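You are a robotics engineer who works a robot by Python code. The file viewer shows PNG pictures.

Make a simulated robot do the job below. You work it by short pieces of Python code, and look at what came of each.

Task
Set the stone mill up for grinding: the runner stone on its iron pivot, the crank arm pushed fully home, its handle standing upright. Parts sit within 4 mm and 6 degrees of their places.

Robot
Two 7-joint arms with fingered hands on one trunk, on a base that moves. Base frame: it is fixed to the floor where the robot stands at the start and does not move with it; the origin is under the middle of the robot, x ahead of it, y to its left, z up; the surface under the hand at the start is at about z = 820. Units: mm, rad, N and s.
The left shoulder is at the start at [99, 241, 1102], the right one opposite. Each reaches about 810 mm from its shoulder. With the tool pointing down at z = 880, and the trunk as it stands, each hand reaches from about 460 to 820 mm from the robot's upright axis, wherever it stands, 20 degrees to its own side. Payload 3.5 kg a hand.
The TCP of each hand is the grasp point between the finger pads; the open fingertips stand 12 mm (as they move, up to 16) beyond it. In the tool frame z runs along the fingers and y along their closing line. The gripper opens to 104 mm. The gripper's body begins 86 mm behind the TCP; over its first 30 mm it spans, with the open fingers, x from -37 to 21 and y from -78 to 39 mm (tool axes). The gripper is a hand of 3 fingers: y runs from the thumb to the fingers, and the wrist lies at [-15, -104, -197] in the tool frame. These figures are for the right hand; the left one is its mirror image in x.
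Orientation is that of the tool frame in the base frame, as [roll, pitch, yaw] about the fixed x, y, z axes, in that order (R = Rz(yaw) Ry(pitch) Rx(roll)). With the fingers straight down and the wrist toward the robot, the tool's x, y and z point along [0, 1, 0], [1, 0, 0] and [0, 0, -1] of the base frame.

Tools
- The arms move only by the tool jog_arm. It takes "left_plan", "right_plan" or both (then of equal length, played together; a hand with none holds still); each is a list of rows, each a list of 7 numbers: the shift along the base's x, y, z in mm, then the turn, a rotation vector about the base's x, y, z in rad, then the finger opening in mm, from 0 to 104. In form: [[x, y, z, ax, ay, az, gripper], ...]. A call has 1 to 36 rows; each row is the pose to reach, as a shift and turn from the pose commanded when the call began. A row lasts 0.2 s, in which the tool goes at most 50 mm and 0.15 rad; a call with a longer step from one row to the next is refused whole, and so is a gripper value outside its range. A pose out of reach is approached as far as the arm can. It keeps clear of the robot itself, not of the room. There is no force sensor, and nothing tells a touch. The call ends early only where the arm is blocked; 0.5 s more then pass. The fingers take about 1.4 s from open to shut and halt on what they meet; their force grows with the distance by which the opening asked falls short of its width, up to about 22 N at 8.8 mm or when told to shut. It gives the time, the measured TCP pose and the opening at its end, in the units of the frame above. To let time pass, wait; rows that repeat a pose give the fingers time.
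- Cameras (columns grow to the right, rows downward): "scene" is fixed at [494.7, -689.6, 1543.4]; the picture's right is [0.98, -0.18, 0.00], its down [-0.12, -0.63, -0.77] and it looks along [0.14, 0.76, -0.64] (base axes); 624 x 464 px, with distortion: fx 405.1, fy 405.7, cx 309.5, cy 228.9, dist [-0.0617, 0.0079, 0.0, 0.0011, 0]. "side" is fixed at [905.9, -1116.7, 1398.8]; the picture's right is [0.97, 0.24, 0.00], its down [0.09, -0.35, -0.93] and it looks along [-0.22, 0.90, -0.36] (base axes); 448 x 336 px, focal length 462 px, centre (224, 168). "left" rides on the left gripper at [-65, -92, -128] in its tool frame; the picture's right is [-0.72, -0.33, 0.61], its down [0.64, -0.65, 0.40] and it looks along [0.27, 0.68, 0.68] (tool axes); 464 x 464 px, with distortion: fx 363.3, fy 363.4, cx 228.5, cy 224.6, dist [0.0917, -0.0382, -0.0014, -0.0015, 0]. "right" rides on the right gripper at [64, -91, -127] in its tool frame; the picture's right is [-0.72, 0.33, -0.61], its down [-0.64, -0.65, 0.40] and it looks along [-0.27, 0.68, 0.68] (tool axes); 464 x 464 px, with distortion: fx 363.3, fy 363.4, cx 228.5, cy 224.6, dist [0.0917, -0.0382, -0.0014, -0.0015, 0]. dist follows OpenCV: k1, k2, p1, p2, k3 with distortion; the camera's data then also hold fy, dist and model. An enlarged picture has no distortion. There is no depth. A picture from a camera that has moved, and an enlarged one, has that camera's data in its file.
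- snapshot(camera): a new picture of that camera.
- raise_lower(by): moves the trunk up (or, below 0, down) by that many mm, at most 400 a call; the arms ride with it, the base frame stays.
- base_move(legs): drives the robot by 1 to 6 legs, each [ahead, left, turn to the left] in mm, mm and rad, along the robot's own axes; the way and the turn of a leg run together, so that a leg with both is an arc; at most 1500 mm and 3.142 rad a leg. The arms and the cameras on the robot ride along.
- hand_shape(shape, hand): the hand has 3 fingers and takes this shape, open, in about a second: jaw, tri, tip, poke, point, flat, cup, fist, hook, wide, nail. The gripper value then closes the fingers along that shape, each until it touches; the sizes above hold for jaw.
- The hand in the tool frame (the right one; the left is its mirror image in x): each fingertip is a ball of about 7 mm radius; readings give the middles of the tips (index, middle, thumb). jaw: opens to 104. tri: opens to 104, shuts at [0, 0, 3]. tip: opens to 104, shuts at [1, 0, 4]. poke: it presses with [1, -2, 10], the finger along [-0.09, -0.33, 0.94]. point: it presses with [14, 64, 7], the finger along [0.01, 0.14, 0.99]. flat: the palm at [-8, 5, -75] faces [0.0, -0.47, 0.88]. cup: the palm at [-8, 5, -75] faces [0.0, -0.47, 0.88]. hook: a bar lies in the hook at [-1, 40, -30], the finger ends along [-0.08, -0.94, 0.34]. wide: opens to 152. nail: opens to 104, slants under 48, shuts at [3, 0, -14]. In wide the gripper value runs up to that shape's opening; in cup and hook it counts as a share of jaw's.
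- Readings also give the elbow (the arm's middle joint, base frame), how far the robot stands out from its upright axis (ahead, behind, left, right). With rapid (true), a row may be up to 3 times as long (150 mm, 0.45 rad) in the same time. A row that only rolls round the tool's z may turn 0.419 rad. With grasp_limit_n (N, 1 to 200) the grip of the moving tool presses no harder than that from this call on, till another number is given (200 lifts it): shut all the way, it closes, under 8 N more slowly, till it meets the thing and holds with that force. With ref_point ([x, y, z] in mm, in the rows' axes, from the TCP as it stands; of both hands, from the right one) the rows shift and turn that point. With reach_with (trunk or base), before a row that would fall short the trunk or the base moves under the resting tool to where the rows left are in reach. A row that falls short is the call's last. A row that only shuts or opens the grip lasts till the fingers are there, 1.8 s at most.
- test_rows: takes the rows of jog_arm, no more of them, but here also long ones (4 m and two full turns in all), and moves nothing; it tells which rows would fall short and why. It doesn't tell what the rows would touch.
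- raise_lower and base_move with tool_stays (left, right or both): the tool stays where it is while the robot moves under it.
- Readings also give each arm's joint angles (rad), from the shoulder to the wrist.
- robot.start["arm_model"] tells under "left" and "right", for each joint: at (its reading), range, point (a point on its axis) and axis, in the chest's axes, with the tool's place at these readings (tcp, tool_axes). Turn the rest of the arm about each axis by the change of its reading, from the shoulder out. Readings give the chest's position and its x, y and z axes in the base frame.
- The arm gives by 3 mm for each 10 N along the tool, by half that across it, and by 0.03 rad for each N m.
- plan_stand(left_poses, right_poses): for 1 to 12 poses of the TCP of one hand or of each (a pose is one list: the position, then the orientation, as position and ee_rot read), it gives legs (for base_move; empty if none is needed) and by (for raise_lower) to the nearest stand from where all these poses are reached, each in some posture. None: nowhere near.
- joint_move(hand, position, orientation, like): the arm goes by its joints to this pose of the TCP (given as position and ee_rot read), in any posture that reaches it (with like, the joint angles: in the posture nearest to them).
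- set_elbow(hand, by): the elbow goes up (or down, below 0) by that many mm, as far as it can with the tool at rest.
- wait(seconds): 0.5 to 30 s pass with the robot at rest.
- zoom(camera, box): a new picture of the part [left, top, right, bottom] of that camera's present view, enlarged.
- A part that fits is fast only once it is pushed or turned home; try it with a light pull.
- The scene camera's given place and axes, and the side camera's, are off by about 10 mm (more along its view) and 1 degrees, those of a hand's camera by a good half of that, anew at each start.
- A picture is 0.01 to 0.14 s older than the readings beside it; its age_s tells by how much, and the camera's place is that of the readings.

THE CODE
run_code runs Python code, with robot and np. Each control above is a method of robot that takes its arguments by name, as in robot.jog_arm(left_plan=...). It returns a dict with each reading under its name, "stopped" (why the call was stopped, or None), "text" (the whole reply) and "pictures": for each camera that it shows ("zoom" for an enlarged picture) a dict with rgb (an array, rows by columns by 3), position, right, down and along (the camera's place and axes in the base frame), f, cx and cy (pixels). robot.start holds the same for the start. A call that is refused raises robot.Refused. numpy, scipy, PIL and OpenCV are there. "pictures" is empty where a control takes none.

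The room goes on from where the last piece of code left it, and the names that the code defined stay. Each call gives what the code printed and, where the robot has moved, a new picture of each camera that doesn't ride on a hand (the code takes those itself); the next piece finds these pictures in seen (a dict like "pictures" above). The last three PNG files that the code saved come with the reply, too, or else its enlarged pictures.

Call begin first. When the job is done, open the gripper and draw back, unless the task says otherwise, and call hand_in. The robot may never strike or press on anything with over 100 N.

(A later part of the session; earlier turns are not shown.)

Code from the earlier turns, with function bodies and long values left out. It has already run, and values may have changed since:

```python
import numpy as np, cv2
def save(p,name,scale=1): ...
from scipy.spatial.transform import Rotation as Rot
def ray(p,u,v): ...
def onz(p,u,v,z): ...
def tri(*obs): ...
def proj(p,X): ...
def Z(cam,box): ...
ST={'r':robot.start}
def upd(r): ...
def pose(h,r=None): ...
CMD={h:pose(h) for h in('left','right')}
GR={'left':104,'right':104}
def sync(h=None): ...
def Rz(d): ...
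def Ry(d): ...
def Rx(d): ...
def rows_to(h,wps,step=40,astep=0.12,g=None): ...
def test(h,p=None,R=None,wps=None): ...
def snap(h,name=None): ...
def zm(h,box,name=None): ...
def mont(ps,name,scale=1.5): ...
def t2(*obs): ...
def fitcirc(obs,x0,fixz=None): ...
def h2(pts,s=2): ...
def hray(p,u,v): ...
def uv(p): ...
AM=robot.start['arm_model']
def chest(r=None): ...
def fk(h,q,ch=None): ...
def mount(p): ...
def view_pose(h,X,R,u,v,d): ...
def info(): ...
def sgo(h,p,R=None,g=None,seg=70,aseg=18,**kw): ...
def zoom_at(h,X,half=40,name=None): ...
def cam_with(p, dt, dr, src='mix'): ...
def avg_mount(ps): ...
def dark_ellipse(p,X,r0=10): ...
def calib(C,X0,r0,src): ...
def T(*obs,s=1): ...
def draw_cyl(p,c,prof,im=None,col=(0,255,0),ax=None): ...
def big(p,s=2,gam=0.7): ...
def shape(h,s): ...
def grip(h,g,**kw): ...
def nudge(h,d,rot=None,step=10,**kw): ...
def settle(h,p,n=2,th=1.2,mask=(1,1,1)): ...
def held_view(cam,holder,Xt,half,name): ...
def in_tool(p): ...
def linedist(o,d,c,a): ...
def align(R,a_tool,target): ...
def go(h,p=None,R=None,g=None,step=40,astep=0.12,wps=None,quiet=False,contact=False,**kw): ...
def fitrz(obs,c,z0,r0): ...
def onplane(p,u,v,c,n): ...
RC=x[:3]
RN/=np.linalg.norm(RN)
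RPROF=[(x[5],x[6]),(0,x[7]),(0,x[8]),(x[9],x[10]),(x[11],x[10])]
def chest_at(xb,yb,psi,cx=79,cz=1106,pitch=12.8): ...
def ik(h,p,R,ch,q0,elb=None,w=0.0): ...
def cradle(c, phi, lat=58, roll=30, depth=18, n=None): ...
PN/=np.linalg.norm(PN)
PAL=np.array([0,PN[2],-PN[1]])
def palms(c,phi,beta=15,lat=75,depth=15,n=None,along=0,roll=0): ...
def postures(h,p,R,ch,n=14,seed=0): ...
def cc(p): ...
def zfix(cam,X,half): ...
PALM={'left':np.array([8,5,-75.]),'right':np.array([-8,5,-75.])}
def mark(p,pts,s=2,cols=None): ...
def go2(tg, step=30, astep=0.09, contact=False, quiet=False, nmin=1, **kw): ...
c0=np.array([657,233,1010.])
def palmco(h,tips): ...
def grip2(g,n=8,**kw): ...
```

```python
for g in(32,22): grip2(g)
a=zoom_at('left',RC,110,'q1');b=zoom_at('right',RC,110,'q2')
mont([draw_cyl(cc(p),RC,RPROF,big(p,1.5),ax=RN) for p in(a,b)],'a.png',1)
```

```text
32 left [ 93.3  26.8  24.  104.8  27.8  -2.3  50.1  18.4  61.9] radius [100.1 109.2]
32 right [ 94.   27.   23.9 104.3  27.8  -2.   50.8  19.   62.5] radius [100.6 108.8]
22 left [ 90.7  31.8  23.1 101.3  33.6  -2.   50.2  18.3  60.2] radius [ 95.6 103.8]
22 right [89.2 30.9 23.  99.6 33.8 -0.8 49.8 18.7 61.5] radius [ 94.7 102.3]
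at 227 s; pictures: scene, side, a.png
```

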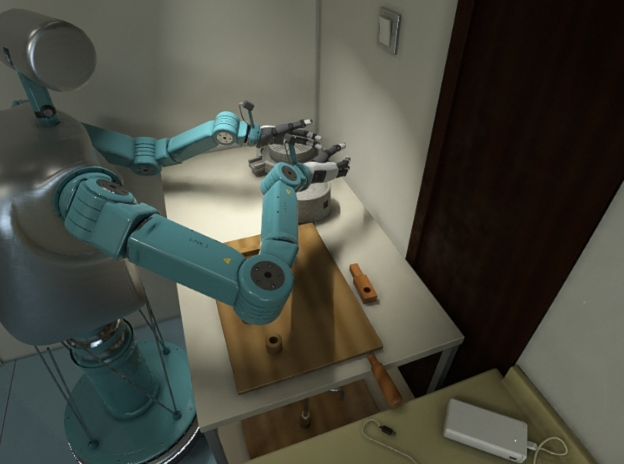

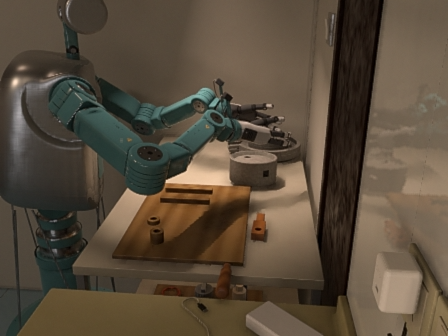

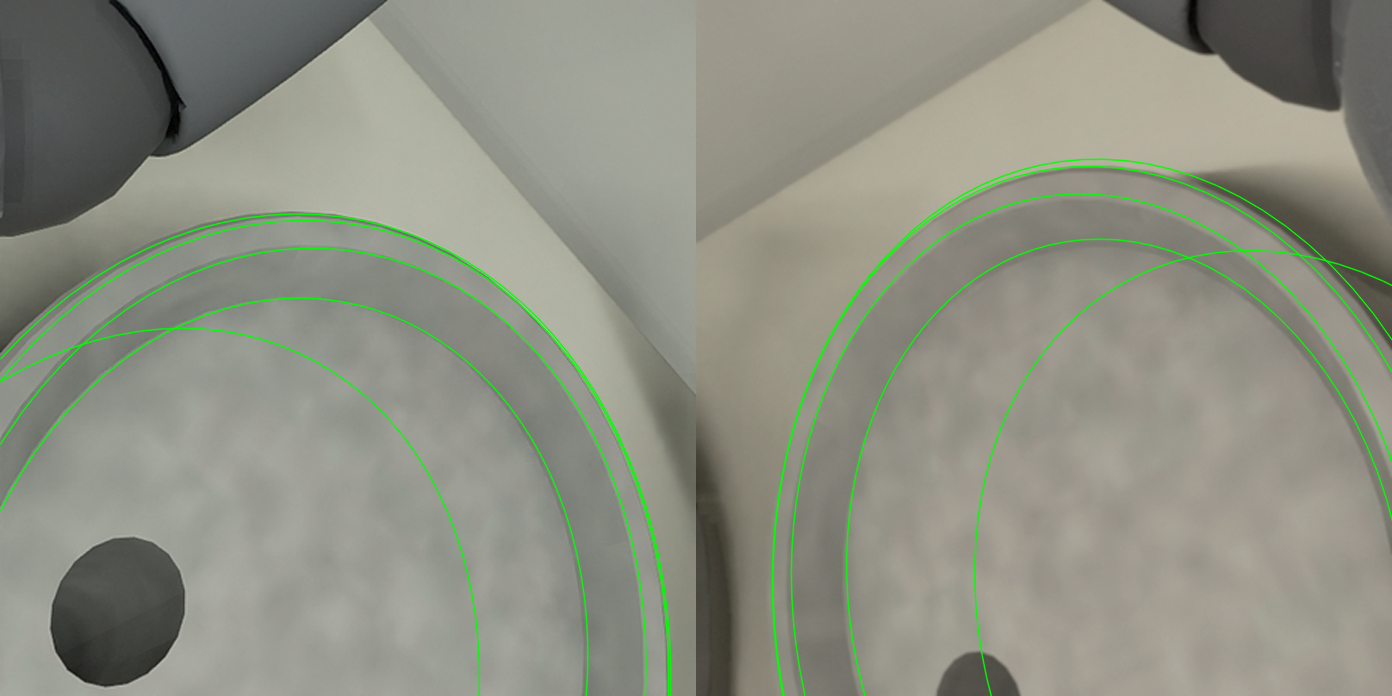

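```python
grip2(32,3)
upd(robot.set_elbow(hand='left',by=35))
PHI=20
r=go2(palms(RC+[0,0,50],PHI,20,lat=94,depth=11,n=RN),step=20)
assert not r.get('stopped') and r['left_elbow'][2]>925 and r['right_elbow'][2]>960
r=go2(palms(RC+[0,0,20],PHI,20,lat=92,depth=11,n=RN),step=10)
a=zfix('side',RC,70);b=zfix('scene',RC,75);save(a,'a.png',2);save(b,'b.png',1.5)
```

```text
32 left [ 93.7  27.1  24.4 104.3  28.4  -1.9  50.2  18.3  60.2] radius [100.3 108.5]
32 right [ 93.6  26.   24.  104.5  28.3  -1.1  49.8  18.7  61.5] radius [100.7 108.7]
  left at [679.6 266.4 935.6] err [ 0.8 -0.   0. ] ang [-0.2 -0.1  0.1] elbow [270.2 391.2] 939 q [ 1.1  0.  -1.   1.3  0.2 -0.6  2.4]
  right at [697.2 220.1 940.5] err [1.1 1.4 0.6] ang [-0.  -0.   0.1] elbow [ 449.8 -301.1] 988 q [ 0.9  1.  -0.9  2.   0.2 -0.7  2.6]
  left at [680.  263.3 905.5] err [ 0.5 -1.3 -0.2] ang [-0.1 -0.2  0.1] elbow [266.4 384.3] 927 q [ 1.   0.  -1.1  1.3  0.1 -0.5  2.4]
  right at [696.1 219.9 911.3] err [ 0.6 -0.7  1.5] ang [-0.  -0.   0.1] elbow [ 440.4 -291.4] 967 q [ 0.8  0.9 -0.9  1.9  0.1 -0.7  2.6]
at 232 s; pictures: scene, side, a.png, b.png
```

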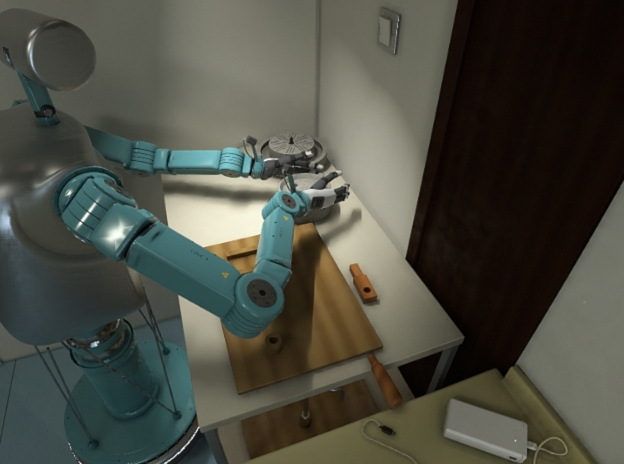

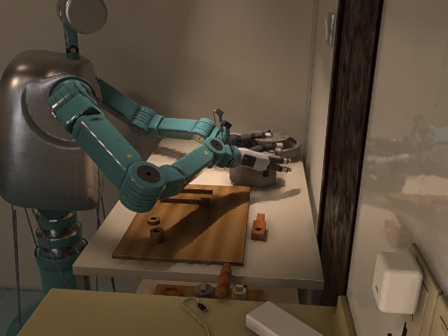

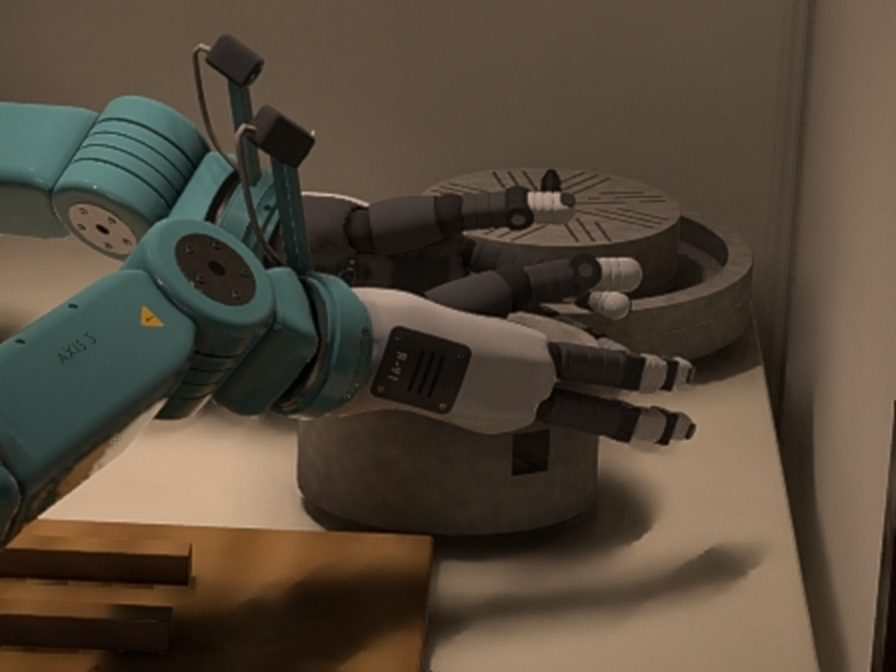

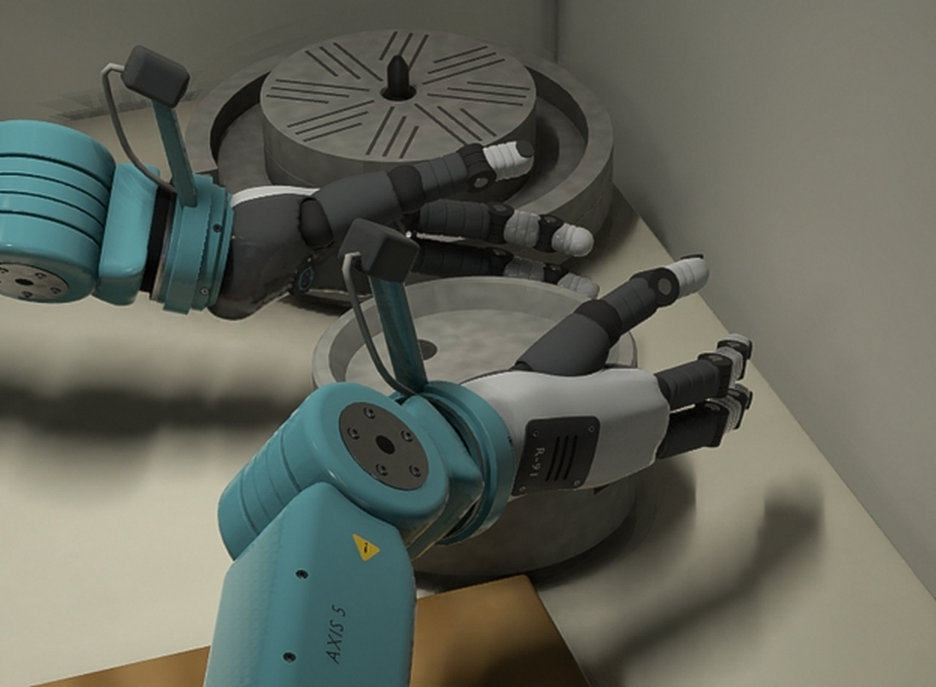

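```python
HS=dict(c=RC.copy(),phi=20,beta=20,lat=90,depth=13,n=RN.copy())
def hold(step=5,astep=0.03,report=True,**ch):
    HS.update(ch);r=go2(palms(**HS),step=step,astep=astep,contact=True,quiet=True)
    if report: rep()
    return r
def rep():
    r=ST['r'];F=align(Rz(HS['phi']),np.array([0,0,1.]),HS['n'])
    for h in('left','right'):
        t,R=pose(h);pm=t+R@PALM[h];pc=CMD[h][0]+CMD[h][1]@PALM[h]
        print(' %-5s palm(rel)'%h,F.T@(pm-HS['c']),'give',F.T@(pm-pc),'tcp give',F.T@(t-CMD[h][0]),'ang',F.T@np.degrees(Rot.from_matrix(R@CMD[h][1].T).as_rotvec()),'elbow',uv(r[h+'_elbow']),round(r[h+'_elbow'][2]))
hold()
for lat in(80,76,73,70): print(lat);hold(lat=lat,step=2)
for h in('left','right'): print(palmco(h,ST['r'][h+'_fingertips']).ravel())
a=zfix('side',RC,70);b=zfix('scene',RC,60);save(a,'a.png',2);save(b,'b.png',1.5)
mont([big(snap('left'),1),big(snap('right'),1)],'c.png',1.5)
```

```text
left  palm(rel) [ -0.8  89.8 -13.7] give [-0.8 -0.2 -0.7] tcp give [-0.7 -0.2 -0.4] ang [-0.2 -0.2  0. ] elbow [258.  373.3] 918
 right palm(rel) [  1.5 -89.6 -12.3] give [1.5 0.4 0.7] tcp give [1.3 0.5 0.8] ang [ 0.1 -0.1  0.1] elbow [ 432.9 -286.7] 951
80
 left  palm(rel) [  0.4  80.9 -14.3] give [ 0.4  0.9 -1.3] tcp give [ 0.5  0.9 -1.1] ang [-0.2  0.   0.1] elbow [267.7 364. ] 920
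 right palm(rel) [ -0.8 -80.  -12.3] give [-0.8 -0.   0.7] tcp give [-0.7 -0.1  0.8] ang [ 0.1 -0.1 -0.1] elbow [ 435.4 -279.1] 944
76
 left  palm(rel) [  0.6  76.2 -14.9] give [ 0.6  0.2 -1.9] tcp give [ 0.5  0.1 -1.7] ang [-0.2  0.1 -0.1] elbow [266.  364.4] 922
 right palm(rel) [ -0.4 -75.4 -11.6] give [-0.4  0.6  1.4] tcp give [-0.3  0.5  1.5] ang [ 0.1 -0.1 -0.1] elbow [ 433.6 -275.4] 944
73
 left  palm(rel) [ -0.5  74.  -14.8] give [-0.5  1.  -1.8] tcp give [-0.4  1.  -1.6] ang [-0.1  0.   0. ] elbow [268.9 361.8] 928
 right palm(rel) [  0.4 -73.9 -13.2] give [ 0.4 -0.9 -0.2] tcp give [ 0.5 -1.  -0. ] ang [ 0.1 -0.1 -0.1] elbow [ 434.8 -270.2] 941
70
 left  palm(rel) [ -0.6  70.6 -14.3] give [-0.6  0.6 -1.3] tcp give [-0.5  0.7 -1.1] ang [-0.2  0.1  0.1] elbow [272.8 366.3] 930
 right palm(rel) [  0.4 -69.8 -12.8] give [0.4 0.2 0.2] tcp give [0.6 0.2 0.3] ang [ 0.1 -0.1 -0.1] elbow [ 432.1 -271.7] 941
[ 93.7  27.1  24.4 104.3  28.4  -1.9  50.2  18.3  60.2]
[ 93.6  26.   24.  104.5  28.3  -1.1  49.8  18.7  61.5]
at 237 s; pictures: scene, side, a.png, b.png, c.png
```

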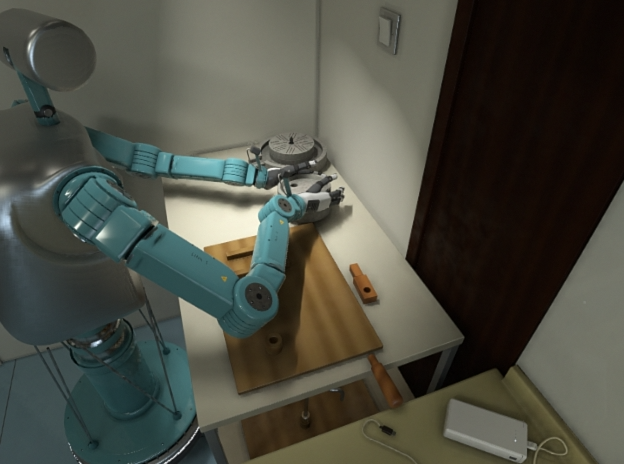

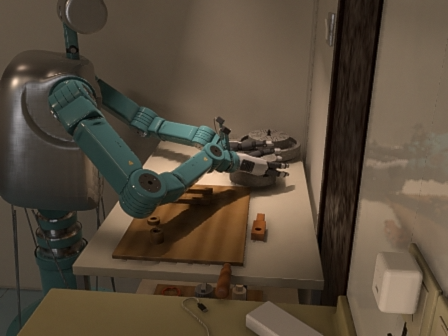

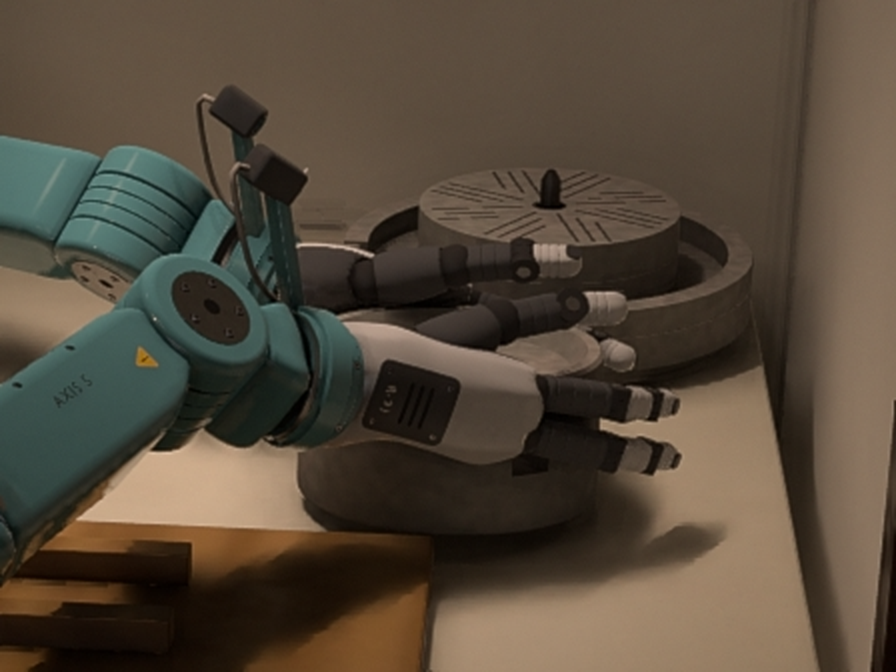

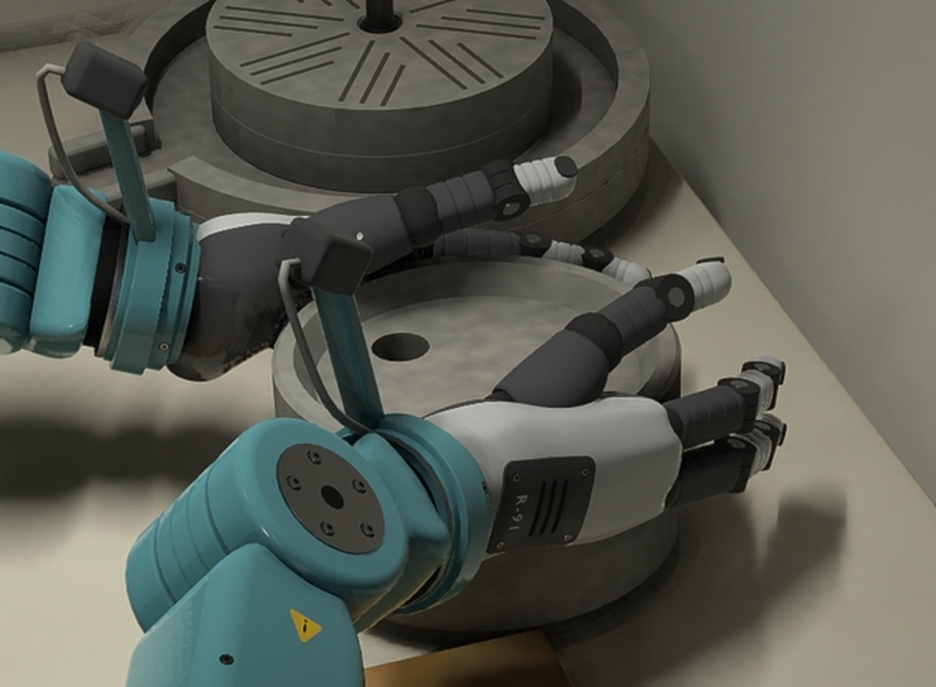

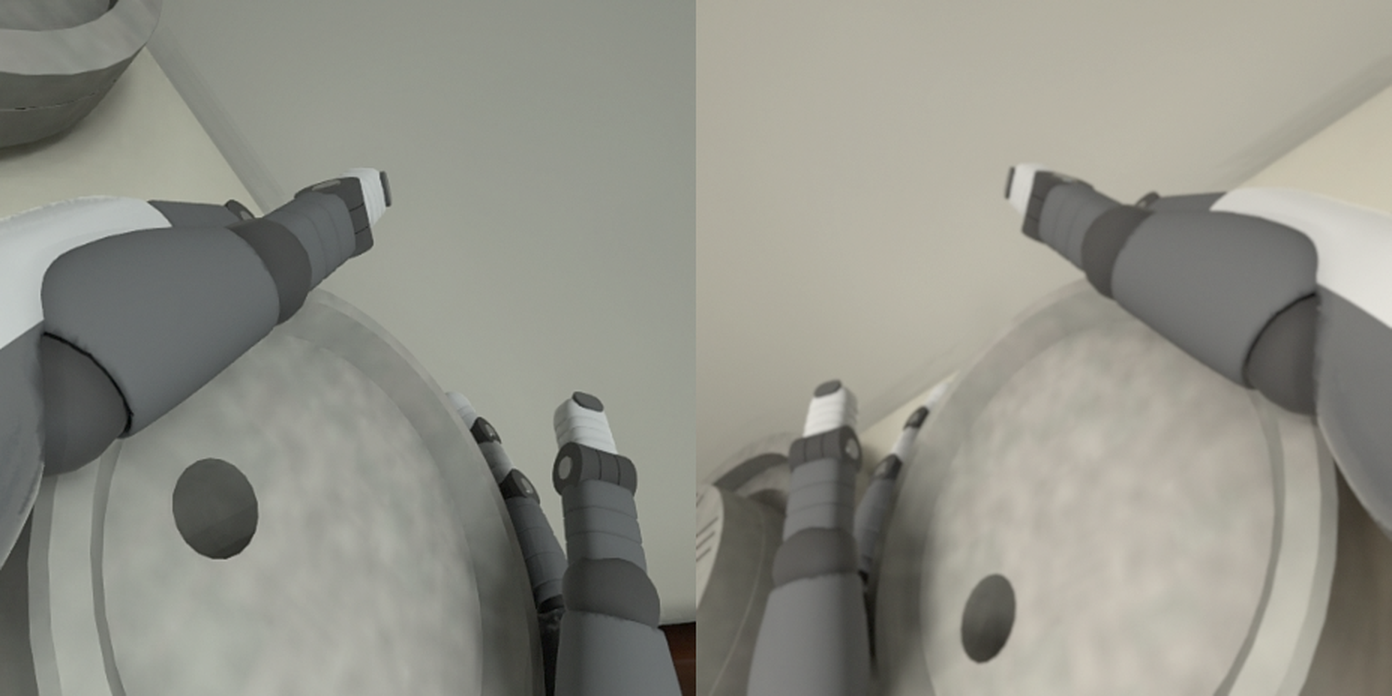

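```python
def squeeze():
    F=align(Rz(HS['phi']),np.array([0,0,1.]),HS['n']);g=[]
    for h,sg in(('left',1),('right',-1)):
        t,R=pose(h);g.append(sg*F[:,1]@(t+R@PALM[h]-CMD[h][0]-CMD[h][1]@PALM[h]))
    return np.mean(g)
for lat in(67,64,61,58,55):
    print(lat);r=hold(lat=lat,step=1.5)
    if r.get('stopped') or squeeze()>4: break
for h in('left','right'): print(palmco(h,ST['r'][h+'_fingertips']).ravel())
mont([big(snap('left'),1),big(snap('right'),1)],'c.png',1.5)
```

```text
67
 left  palm(rel) [ -0.7  70.3 -14.4] give [-0.7  3.3 -1.4] tcp give [-0.7  3.4 -1.3] ang [-0.1  0.1  0.1] elbow [272.8 366.3] 930
 right palm(rel) [  0.2 -69.6 -12.3] give [ 0.2 -2.6  0.7] tcp give [ 0.1 -2.6  0.7] ang [-0.  -0.1  0.1] elbow [ 434.1 -269.7] 938
64
 left  palm(rel) [ -1.2  70.1 -14.3] give [-1.2  6.1 -1.3] tcp give [-1.1  6.2 -1.3] ang [-0.   0.2  0.1] elbow [276.5 372.8] 940
 right palm(rel) [  0.5 -69.2 -12.3] give [ 0.5 -5.2  0.7] tcp give [ 0.3 -5.1  0.4] ang [-0.3 -0.1  0.2] elbow [ 434.1 -269.7] 938
[ 93.7  27.1  24.4 104.3  28.4  -1.9  50.2  18.3  60.2]
[ 93.6  26.   24.  104.5  28.3  -1.1  49.8  18.7  61.5]
at 238 s; pictures: scene, side, c.png
```

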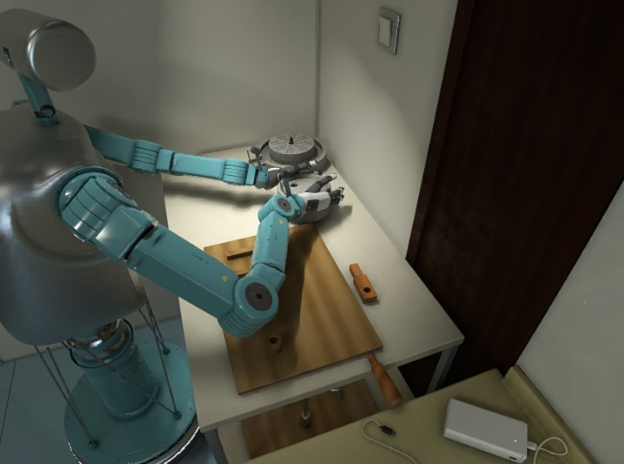

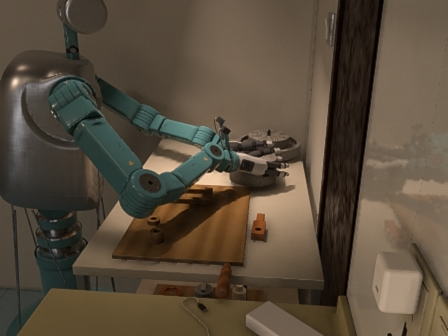

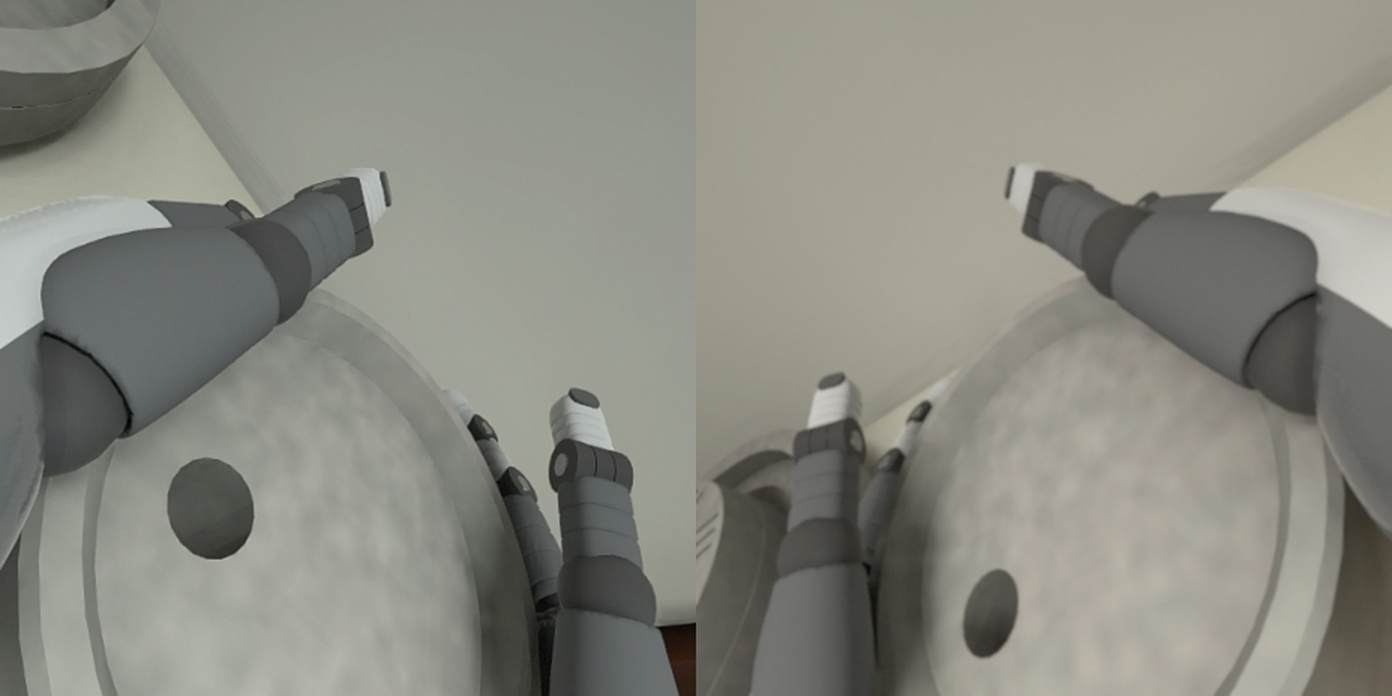

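```python
def feed(show=False):
    out=[];ims=[]
    for h,box in(('left',[90,280,200,390]),('right',[145,354,255,464])):
        z=zm(h,box);z['holder']=pose(h)
        g=cv2.GaussianBlur(cv2.cvtColor(np.asarray(z['rgb']).astype(np.uint8),cv2.COLOR_RGB2GRAY),(0,0),1.5)
        n,lab,st,cen=cv2.connectedComponentsWithStats((g<(np.percentile(g,5)+np.percentile(g,60))/2).astype(np.uint8))
        k=min([i for i in range(1,n) if st[i,4]>5000],key=lambda i:np.hypot(*(cen[i]-232)))
        out.append((z,*cen[k]));ims.append(z['rgb'])
    X,e=tri(*[(cc(z),u,v) for z,u,v in out])
    print('feed px',np.array([o[1:] for o in out]).ravel(),'world',X,e)
    if show: mont(ims,'b.png',1)
    return X
feed()
hold(lat=60,step=1.5);feed()
hold(c=RC+[0,0,4],step=1.5);feed()
hold(c=RC+[0,0,9],step=1.5);feed(True)
a=zfix('side',RC-[0,0,30],45);save(a,'a.png',2)
```

```text
feed px [211.5 249.2 217.3 235. ] world [632.2 257.4 887. ] [0.6, 0.6]
 left  palm(rel) [  0.   70.7 -15.7] give [ 0.  10.7 -2.7] tcp give [ 0.3 10.8 -3.1] ang [0.2 0.2 0.2] elbow [282.9 375.4] 945
 right palm(rel) [  0.4 -68.8 -11.9] give [ 0.4 -8.8  1.1] tcp give [ 0.2 -8.8  0.8] ang [-0.3 -0.1  0.1] elbow [ 435.9 -268.7] 941
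feed px [210.3 246.2 216.9 232.1] world [632.5 258.  886.9] [0.1, 0.1]
 left  palm(rel) [  1.   70.5 -17.3] give [ 1.  10.5 -4.3] tcp give [ 1.3 10.7 -4.3] ang [-0.1  0.2  0.3] elbow [278.3 375.3] 942
 right palm(rel) [  1.3 -68.5 -16.1] give [ 1.3 -8.5 -3.1] tcp give [ 1.2 -8.4 -2.8] ang [ 0.2 -0.1  0.1] elbow [ 435.9 -268.7] 941
feed px [202.4 250.7 228.2 237.5] world [633.4 258.5 886.8] [0.2, 0.2]
 left  palm(rel) [  0.5  70.8 -20. ] give [ 0.5 10.8 -7. ] tcp give [ 0.8 11.  -6.3] ang [-0.7  0.2  0.3] elbow [280.8 373.8] 941
 right palm(rel) [  1.4 -67.1 -17.3] give [ 1.4 -7.1 -4.3] tcp give [ 1.4 -7.1 -4. ] ang [0.3 0.2 0. ] elbow [ 435.9 -268.7] 941
feed px [176.3 266.2 260.3 257. ] world [632.3 258.5 886.8] [0.1, 0.1]
at 241 s; pictures: scene, side, b.png, a.png
```

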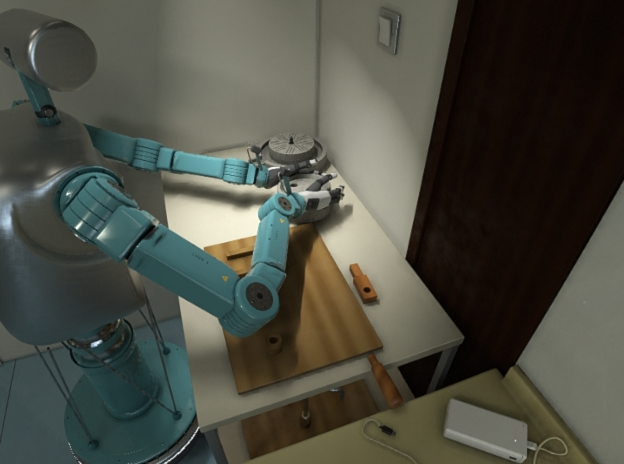

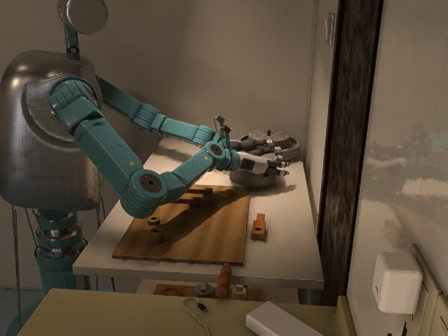

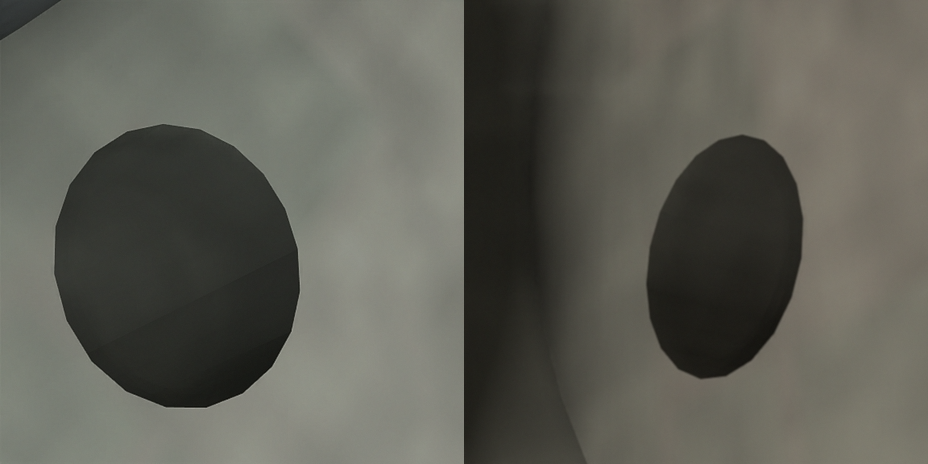

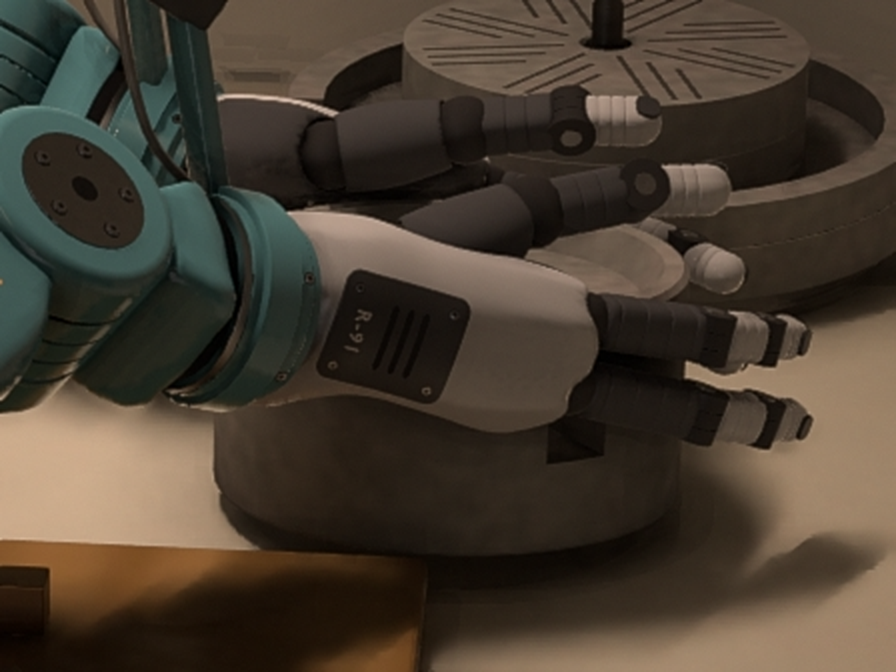

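```python
r=ST['r']
for h in('left','right'):
    p,R,pts=fk(h,r[h+'_joint angles']);t,Rm=pose(h)
    print(h,'fk-meas',p-t,np.degrees(Rot.from_matrix(R@Rm.T).as_rotvec()),'cmd-meas',CMD[h][0]-t,'in tool',Rm.T@(CMD[h][0]-t))
print(r['text'])
def jac(h,q,pt_tool,ch=None):
    p0,R0,_=fk(h,q,ch);J=np.zeros((6,7))
    for i in range(7):
        qq=np.array(q,float);qq[i]+=1e-5;p,R,_=fk(h,qq,ch)
        J[:3,i]=(p+R@pt_tool-p0-R0@pt_tool)/1e-5/1000;J[3:,i]=Rot.from_matrix(R@R0.T).as_rotvec()/1e-5
    return J
np.set_printoptions(precision=3)
F=Rz(20)
for h in('left','right'):
    J0=jac(h,AM[h]['at'],np.zeros(3));J=jac(h,r[h+'_joint angles'],PALM[h])
    print(h,'start',np.diag(J0@J0.T),'now',np.diag(F.T@J[:3]@J[:3].T@F))
np.set_printoptions(precision=1)
```

```text
left fk-meas [ 0.8 -0.1  0.5] [0.2 0.  0. ] cmd-meas [  2.7 -10.1   7.2] in tool [-5.5 -7.8  8.3]
right fk-meas [ 0.7 -1.5  0.1] [ 0.2 -0.1  0. ] cmd-meas [-3.9  6.5  3.3] in tool [ 3.2 -5.7  5. ]
time: 241.4
left_position: [687.7, 244.5, 888.3]
left_ee_rot: [-1.781, 1.211, -2.524]
left_finger_gap: 18.8
left_shape: cup
left_fingertips: [[-16.4, 74.9, -6.9], [9.9, 83.6, -0.8], [-52.2, 40.6, -35.2]]
left_joint angles: [1.119, -0.003, -1.22, 1.161, -0.054, -0.449, 2.747]
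left_elbow: [218.9, 413.1, 941.2]
right_position: [688.5, 243.9, 890.7]
right_ee_rot: [-2.293, -1.215, 0.567]
right_finger_gap: 18.8
right_shape: cup
right_fingertips: [[16.0, 75.3, -8.0], [-9.1, 83.8, -0.8], [53.5, 40.1, -35.0]]
right_joint angles: [0.778, 0.796, -0.829, 1.861, 0.07, -0.696, 2.59]
right_elbow: [472.6, -197.2, 941.3]
left joints allow a turn about the tool's z of: [0.349, -1.396]
right joints allow a turn about the tool's z of: [2.793, -6.109]
trunk travel left (down, up): [-217.0, 537.0]
robot x, y, heading: [45.8, 55.4, 0.552]
stands out: [731.0, 240.0, 300.0, 519.0]
chest position: [106.7, 94.3, 1123.3]
chest axes: [[0.8324, 0.515, -0.2047], [-0.526, 0.8505, 0.0004], [0.1742, 0.1074, 0.9788]]
left start [0.1   0.131 0.206 1.52  2.813 2.667] now [0.135 0.511 0.5  ]
right start [0.176 0.155 0.299 2.345 1.802 2.853] now [0.138 0.335 0.468]
at 241 s; pictures: none, as the robot has not moved
```

```python
hold(c=RC+[0,0,4],step=2,report=False)
hold(lat=73,step=3)
hold(c=RC.copy(),depth=14,step=2);feed()
for lat in(64,58,54):
    print(lat);r=hold(lat=lat,step=1.5)
    assert not r.get('stopped')
feed()
for dz in(4,8,12):
    print('dz',dz);r=hold(c=RC+[0,0,dz],step=1.5);feed()
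    if r.get('stopped'): break
a=zfix('side',RC-[0,0,30],45);save(a,'a.png',2)
```

```text
left  palm(rel) [ -0.2  72.9 -12.4] give [-0.2 -0.1  0.6] tcp give [-0.1 -0.1  0.9] ang [-0.2 -0.1  0.1] elbow [275.9 376.6] 937
 right palm(rel) [  1.1 -72.3 -12.9] give [1.1 0.7 0.1] tcp give [1.1 0.6 0.2] ang [ 0.1 -0.  -0. ] elbow [ 435.9 -272.3] 941
 left  palm(rel) [ -0.4  73.9 -14.2] give [-0.4  0.9 -0.2] tcp give [-0.4  0.8 -0. ] ang [-0.2  0.1  0. ] elbow [278.5 372.4] 940
 right palm(rel) [  1.  -73.3 -12. ] give [ 1.  -0.3  2. ] tcp give [ 1.  -0.4  2.1] ang [ 0.1 -0.  -0. ] elbow [ 431.  -269.6] 940
feed px [242.3 256.7 189.6 256.7] world [633.  258.8 886.7] [0.1, 0.1]
64
 left  palm(rel) [  1.   71.5 -15.7] give [ 1.   7.5 -1.7] tcp give [ 1.3  7.6 -2.1] ang [0.2 0.2 0.2] elbow [281.2 368.3] 938
 right palm(rel) [  1.1 -69.7 -13.6] give [ 1.1 -5.7  0.4] tcp give [ 1.1 -5.7 -0.1] ang [-0.4  0.   0. ] elbow [ 433.8 -266.5] 940
58
 left  palm(rel) [  1.2  69.4 -15. ] give [ 1.2 11.4 -1. ] tcp give [ 1.7 11.7 -1.6] ang [0.4 0.1 0.4] elbow [282.5 378.6] 949
 right palm(rel) [  1.  -68.1 -14.4] give [  1.  -10.1  -0.4] tcp give [  0.9 -10.1  -0.8] ang [-0.4 -0.1  0.1] elbow [ 434.7 -269.8] 940
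54
 left  palm(rel) [  1.3  69.2 -15.1] give [ 1.3 15.2 -1.1] tcp give [ 1.8 15.5 -2. ] ang [0.6 0.3 0.4] elbow [282.5 378.6] 949
 right palm(rel) [  0.9 -67.8 -14.4] give [  0.9 -13.8  -0.4] tcp give [  0.8 -13.8  -0.9] ang [-0.5 -0.1  0.1] elbow [ 436.1 -267.8] 941
feed px [208.6 245.  208.3 227.9] world [633.5 258.4 886.4] [0.4, 0.4]
dz 4
 left  palm(rel) [  1.1  70.7 -18.1] give [ 1.1 16.7 -4.1] tcp give [ 1.9 17.1 -4.5] ang [0.2 0.3 0.6] elbow [282.5 378.6] 949
 right palm(rel) [  2.4 -69.1 -16.4] give [  2.4 -15.1  -2.4] tcp give [  2.3 -15.1  -2.6] ang [-0.2  0.1  0.1] elbow [ 432.9 -265.7] 938
feed px [197.7 251.6 216.3 227.7] world [634.4 258.9 886.6] [0.8, 0.8]
dz 8
 left  palm(rel) [  3.  71. -22.] give [ 3. 17. -8.] tcp give [ 3.6 17.3 -7.7] ang [-0.4  0.2  0.6] elbow [282.1 378.2] 950
 right palm(rel) [  1.2 -68.  -20.6] give [  1.2 -14.   -6.6] tcp give [  1.1 -13.9  -6.2] ang [0.3 0.1 0.1] elbow [ 432.9 -265.7] 938
feed px [193.1 252.8 228.  231.8] world [634.4 259.1 886.7] [0.2, 0.2]
dz 12
 left  palm(rel) [  4.5  72.  -23.5] give [ 4.5 18.  -9.5] tcp give [ 5.1 18.3 -8.8] ang [-0.7  0.2  0.5] elbow [284.3 380.7] 950
 right palm(rel) [  3.4 -66.2 -20.1] give [  3.4 -12.2  -6.1] tcp give [  3.4 -12.1  -5.7] ang [0.5 0.2 0.1] elbow [ 435.7 -268.3] 941
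feed px [170.4 268.  258.2 243.1] world [634.8 260.2 885.9] [0.1, 0.1]
at 251 s; pictures: scene, side, a.png
```

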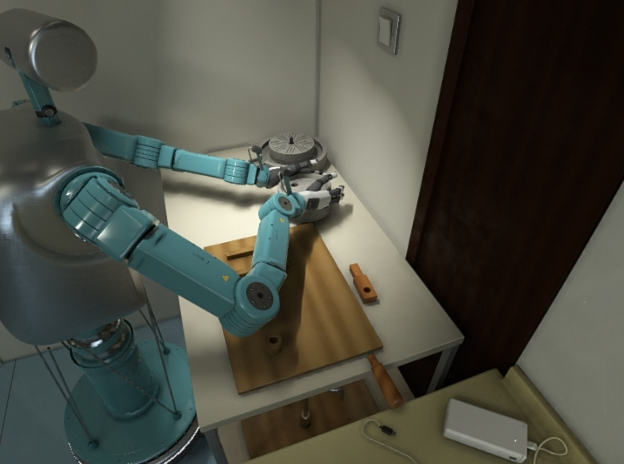

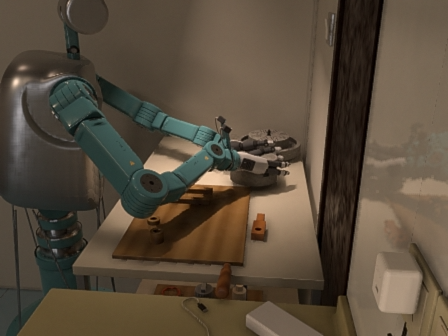

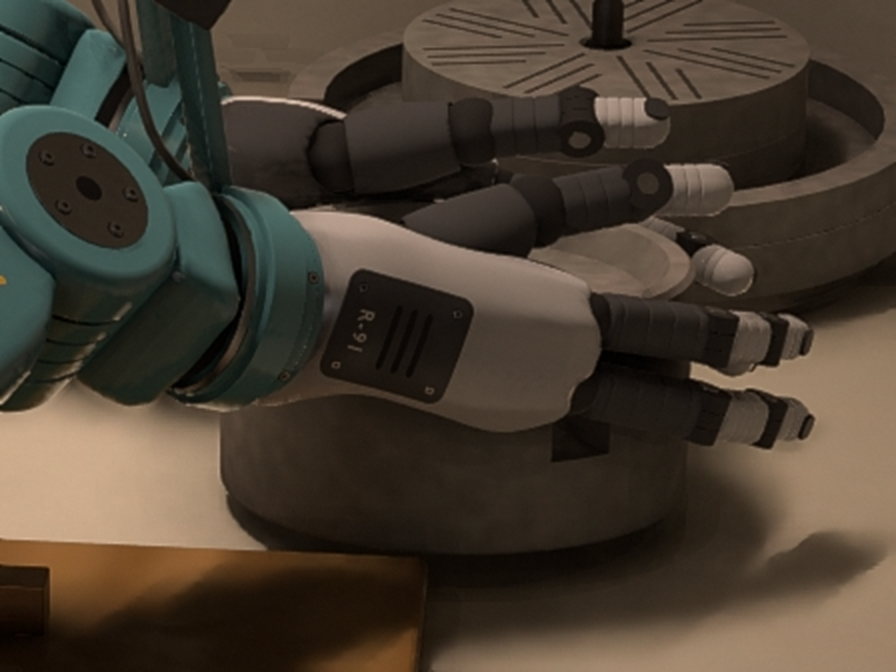

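```python
hold(c=RC+[0,0,5],step=2,report=False)
hold(lat=76,step=3);X=feed()
RC1=RC+(X-np.array([633.0,258.8,886.7]));print(RC1)
upd(robot.set_elbow(hand='left',by=-25))
hold(c=RC1.copy(),depth=14,lat=82,roll=10,step=3)
def approach(th=1.5,lo=50):
    while HS['lat']>lo:
        r=hold(lat=HS['lat']-2,step=2,report=False)
        if squeeze()>th: break
    l0=HS['lat']+squeeze();print('contact at',l0);return l0
l0=approach()
hold(lat=l0-8,step=1.5);feed()
for dz in(4,8,11):
    print('dz',dz);r=hold(c=RC1+[0,0,dz],step=1.5);feed()
print(ST['r']['left_joint angles'],ST['r']['right_joint angles'])
```

```text
left  palm(rel) [  1.7  76.5 -16.4] give [ 1.7  0.5 -2.4] tcp give [ 1.9  0.6 -2.2] ang [-0.1 -0.1  0.1] elbow [274.9 371.9] 936
 right palm(rel) [ -0.9 -77.3 -12.1] give [-0.9 -1.3  1.9] tcp give [-0.9 -1.2  2. ] ang [ 0.1 -0.   0.1] elbow [ 431.3 -276.6] 942
feed px [227.4 275.3 190.9 264.2] world [634.3 261.  886.1] [0.1, 0.1]
[658.4 235.  900.9]
 left  palm(rel) [  0.   81.6 -14.2] give [ 0.  -0.4 -0.2] tcp give [ 0.  -0.5 -0.4] ang [ 0.2 -0.   0. ] elbow [260.5 364. ] 915
 right palm(rel) [  0.4 -83.7 -12.7] give [ 0.4 -1.7  1.3] tcp give [ 0.3 -1.6  1.1] ang [-0.1  0.1  0.2] elbow [ 411.4 -272.6] 921
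contact at 72.13659855775086
 left  palm(rel) [  1.   70.6 -14.3] give [ 1.   6.4 -0.3] tcp give [ 1.2  6.4 -1.3] ang [0.8 0.2 0.1] elbow [273.9 369.3] 932
 right palm(rel) [  0.9 -70.8 -13.3] give [ 0.9 -6.7  0.7] tcp give [ 0.8 -6.5  0. ] ang [-0.6  0.1  0.1] elbow [ 413.7 -261.7] 915
feed px [189.1 274.9 328.8 263.4] world [634.6 259.5 887.1] [0.3, 0.3]
dz 4
 left  palm(rel) [  0.9  72.5 -16.9] give [ 0.9  8.3 -2.9] tcp give [ 1.   8.3 -3.4] ang [0.3 0.1 0.1] elbow [272.1 368.1] 933
 right palm(rel) [  1.5 -69.3 -15.9] give [ 1.5 -5.2 -1.9] tcp give [ 1.3 -5.1 -2.2] ang [-0.3  0.1  0.1] elbow [ 413.7 -261.7] 915
feed px [178.4 279.  337.  264.3] world [634.9 260.9 886.9] [0.0, 0.0]
dz 8
 left  palm(rel) [  1.4  71.1 -19.9] give [ 1.4  7.  -5.9] tcp give [ 1.7  7.1 -5.9] ang [-0.1  0.1  0.2] elbow [271.1 371.7] 931
 right palm(rel) [  1.2 -71.1 -17.8] give [ 1.2 -6.9 -3.8] tcp give [ 1.  -6.9 -3.8] ang [0.1 0.1 0.2] elbow [ 413.7 -261.7] 915
feed px [146.  296.9 362.9 276.1] world [634.6 259.7 885.9] [0.3, 0.3]
dz 11
 left  palm(rel) [  1.7  71.2 -20.1] give [ 1.7  7.  -6.1] tcp give [ 1.9  7.1 -6.1] ang [-0.1  0.   0.2] elbow [273.4 369.9] 934
 right palm(rel) [  2.  -69.8 -17.3] give [ 2.  -5.7 -3.3] tcp give [ 1.6 -5.5 -3.3] ang [0.1 0.  0.3] elbow [ 415.1 -261.4] 916
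feed px [117.4 307.8  65.3 248.9] world [626.  270.1 913.3] [11.0, 11.0]
[1.072, -0.01, -1.147, 1.134, -0.131, -0.328, 2.875] [0.651, 0.723, -0.649, 1.84, 0.115, -0.579, 2.552]
at 264 s; pictures: scene, side, 448_zoom.png, 450_zoom.png, 451_zoom.png
```

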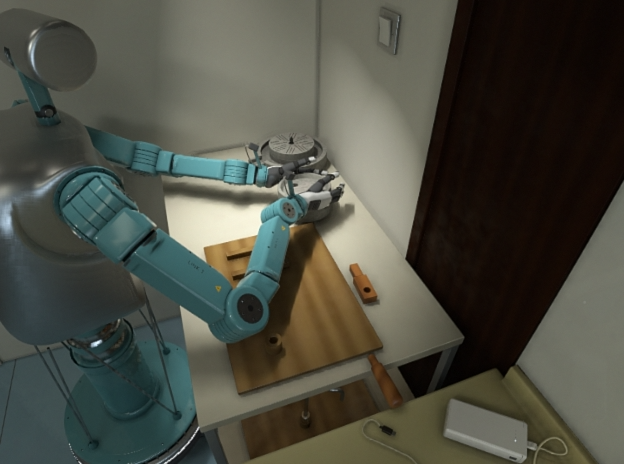

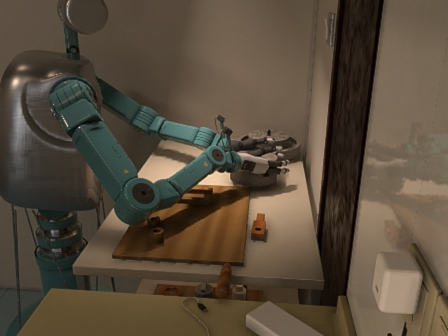

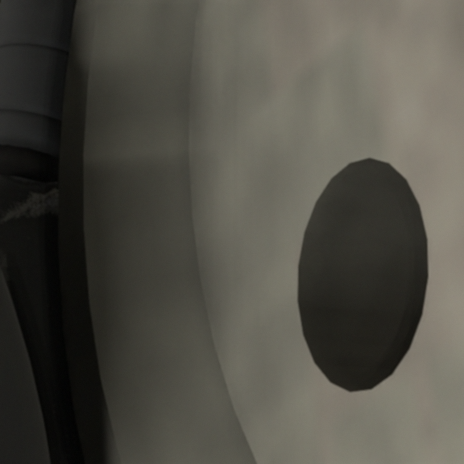

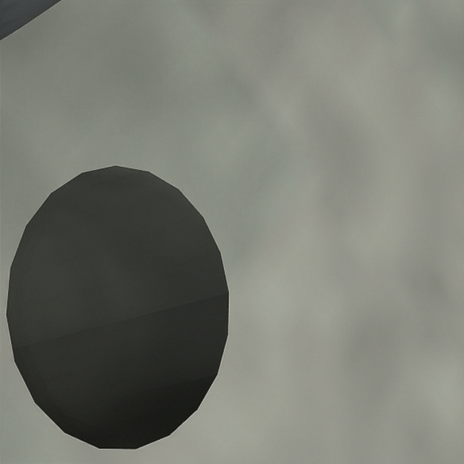

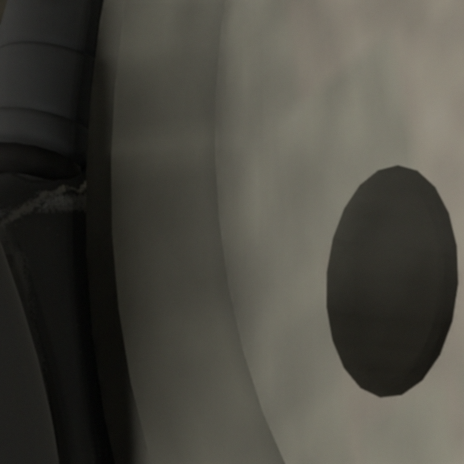

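```python
hold(c=RC1+[0,0,7],step=2,report=False)
hold(lat=78,step=3,report=False)
upd(robot.set_elbow(hand='right',by=25))
upd(robot.set_elbow(hand='left',by=-15))
hold(c=RC1.copy(),depth=15,step=3)
def feed(show=False,Xg=None):
    global FEED
    Xg=FEED if Xg is None else Xg
    out=[];ims=[];loc=[]
    for h in('left','right'):
        z=zoom_at(h,Xg,58);z['holder']=pose(h)
        e,c,im=dark_ellipse(cc(z),Xg,10.9);ims.append(im)
        if e is None: print('no hole',h);mont(ims,'b.png',1);return None
        out.append((z,*e[0]));loc+=[(e[0][0]-z['cx'])/z['f']*130,(e[0][1]-z['cy'])/z['f']*130]
    X,e=tri(*[(cc(z),u,v) for z,u,v in out]);FEED=X
    print('   feed in cams(mm)',np.array(loc),'world',X,e)
    if show: mont(ims,'b.png',1)
    return X
FEED=np.array([634.6,260,886.5]);feed()
hold(lat=56,step=1.5);feed()
for dz in(5,9,12,15):
    print('dz',dz);r=hold(c=RC1+[0,0,dz],step=1.5);feed()
    if r.get('stopped'): break
a=zfix('side',RC-[0,0,30],45);save(a,'a.png',2)
print(ST['r']['left_joint angles'],ST['r']['right_joint angles'])
```

```text
left  palm(rel) [ -0.5  78.2 -16.3] give [-0.5  0.2 -1.3] tcp give [-0.5  0.3 -1.2] ang [-0.  -0.1  0.1] elbow [257.9 350.8] 912
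 right palm(rel) [  0.1 -78.  -13.7] give [ 0.1 -0.   1.3] tcp give [ 0.1 -0.   1.2] ang [-0.  0. -0.] elbow [ 415.3 -271.3] 924
   feed in cams(mm) [-27.8  46.8  -5.5  69.8] world [633.8 260.1 887.3] [0.4, 0.4]
 left  palm(rel) [  1.   69.7 -16.8] give [ 1.  13.7 -1.8] tcp give [ 1.3 13.6 -3.8] ang [1.5 0.4 0.2] elbow [273.1 366.5] 930
 right palm(rel) [  1.9 -70.5 -21.4] give [  1.9 -14.5  -6.4] tcp give [  1.6 -14.3  -7. ] ang [-0.4  0.2  0.3] elbow [ 413.9 -260.2] 910
   feed in cams(mm) [-35.   44.4  -2.9  66.6] world [634.5 258.3 882.9] [0.2, 0.2]
dz 5
 left  palm(rel) [  4.2  71.3 -20.1] give [ 4.2 15.3 -5.1] tcp give [ 4.4 15.2 -6.6] ang [1.1 0.3 0.2] elbow [270.5 367.4] 932
 right palm(rel) [  1.8 -69.7 -22.4] give [  1.8 -13.7  -7.4] tcp give [  1.2 -13.4  -7.3] ang [0.1 0.1 0.5] elbow [ 412.5 -260.6] 910
   feed in cams(mm) [-35.8  44.6  -1.3  66.7] world [635.6 260.2 883.2] [0.4, 0.4]
dz 9
 left  palm(rel) [  4.   72.  -24.2] give [ 4.  16.  -9.2] tcp give [ 4.1 16.  -9.9] ang [0.5 0.3 0.1] elbow [275.1 372.7] 936
 right palm(rel) [  2.7 -67.6 -24.1] give [  2.7 -11.6  -9.1] tcp give [  2.1 -11.3  -9. ] ang [0.1 0.1 0.5] elbow [ 415.9 -260.1] 912
   feed in cams(mm) [-36.2  44.7   0.2  67.2] world [635.2 260.9 883.9] [0.2, 0.2]
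dz 12
 left  palm(rel) [  3.9  71.8 -23.7] give [ 3.9 15.8 -8.7] tcp give [ 4.1 15.8 -9.4] ang [0.4 0.2 0.2] elbow [279.  371.8] 937
 right palm(rel) [  4.2 -68.6 -23.7] give [  4.2 -12.6  -8.7] tcp give [  3.7 -12.3  -8.9] ang [-0.1  0.1  0.5] elbow [ 416.  -263.1] 915
   feed in cams(mm) [-38.3  45.6   3.   67.7] world [635.7 260.4 882.9] [0.2, 0.2]
dz 15
 left  palm(rel) [  5.1  72.8 -25.1] give [  5.1  16.8 -10.1] tcp give [  5.2  16.8 -10.6] ang [0.3 0.1 0. ] elbow [277.  374.1] 940
 right palm(rel) [  3.6 -67.6 -22.2] give [  3.6 -11.6  -7.2] tcp give [  3.  -11.4  -7. ] ang [0.1 0.  0.5] elbow [ 418.5 -262.5] 916
   feed in cams(mm) [-41.6  46.9   5.3  68.6] world [635.1 260.8 882.4] [0.0, 0.0]
[1.094, -0.007, -1.182, 1.119, -0.154, -0.325, 2.934] [0.661, 0.721, -0.661, 1.833, 0.11, -0.576, 2.56]
at 275 s; pictures: scene, side, a.png
```

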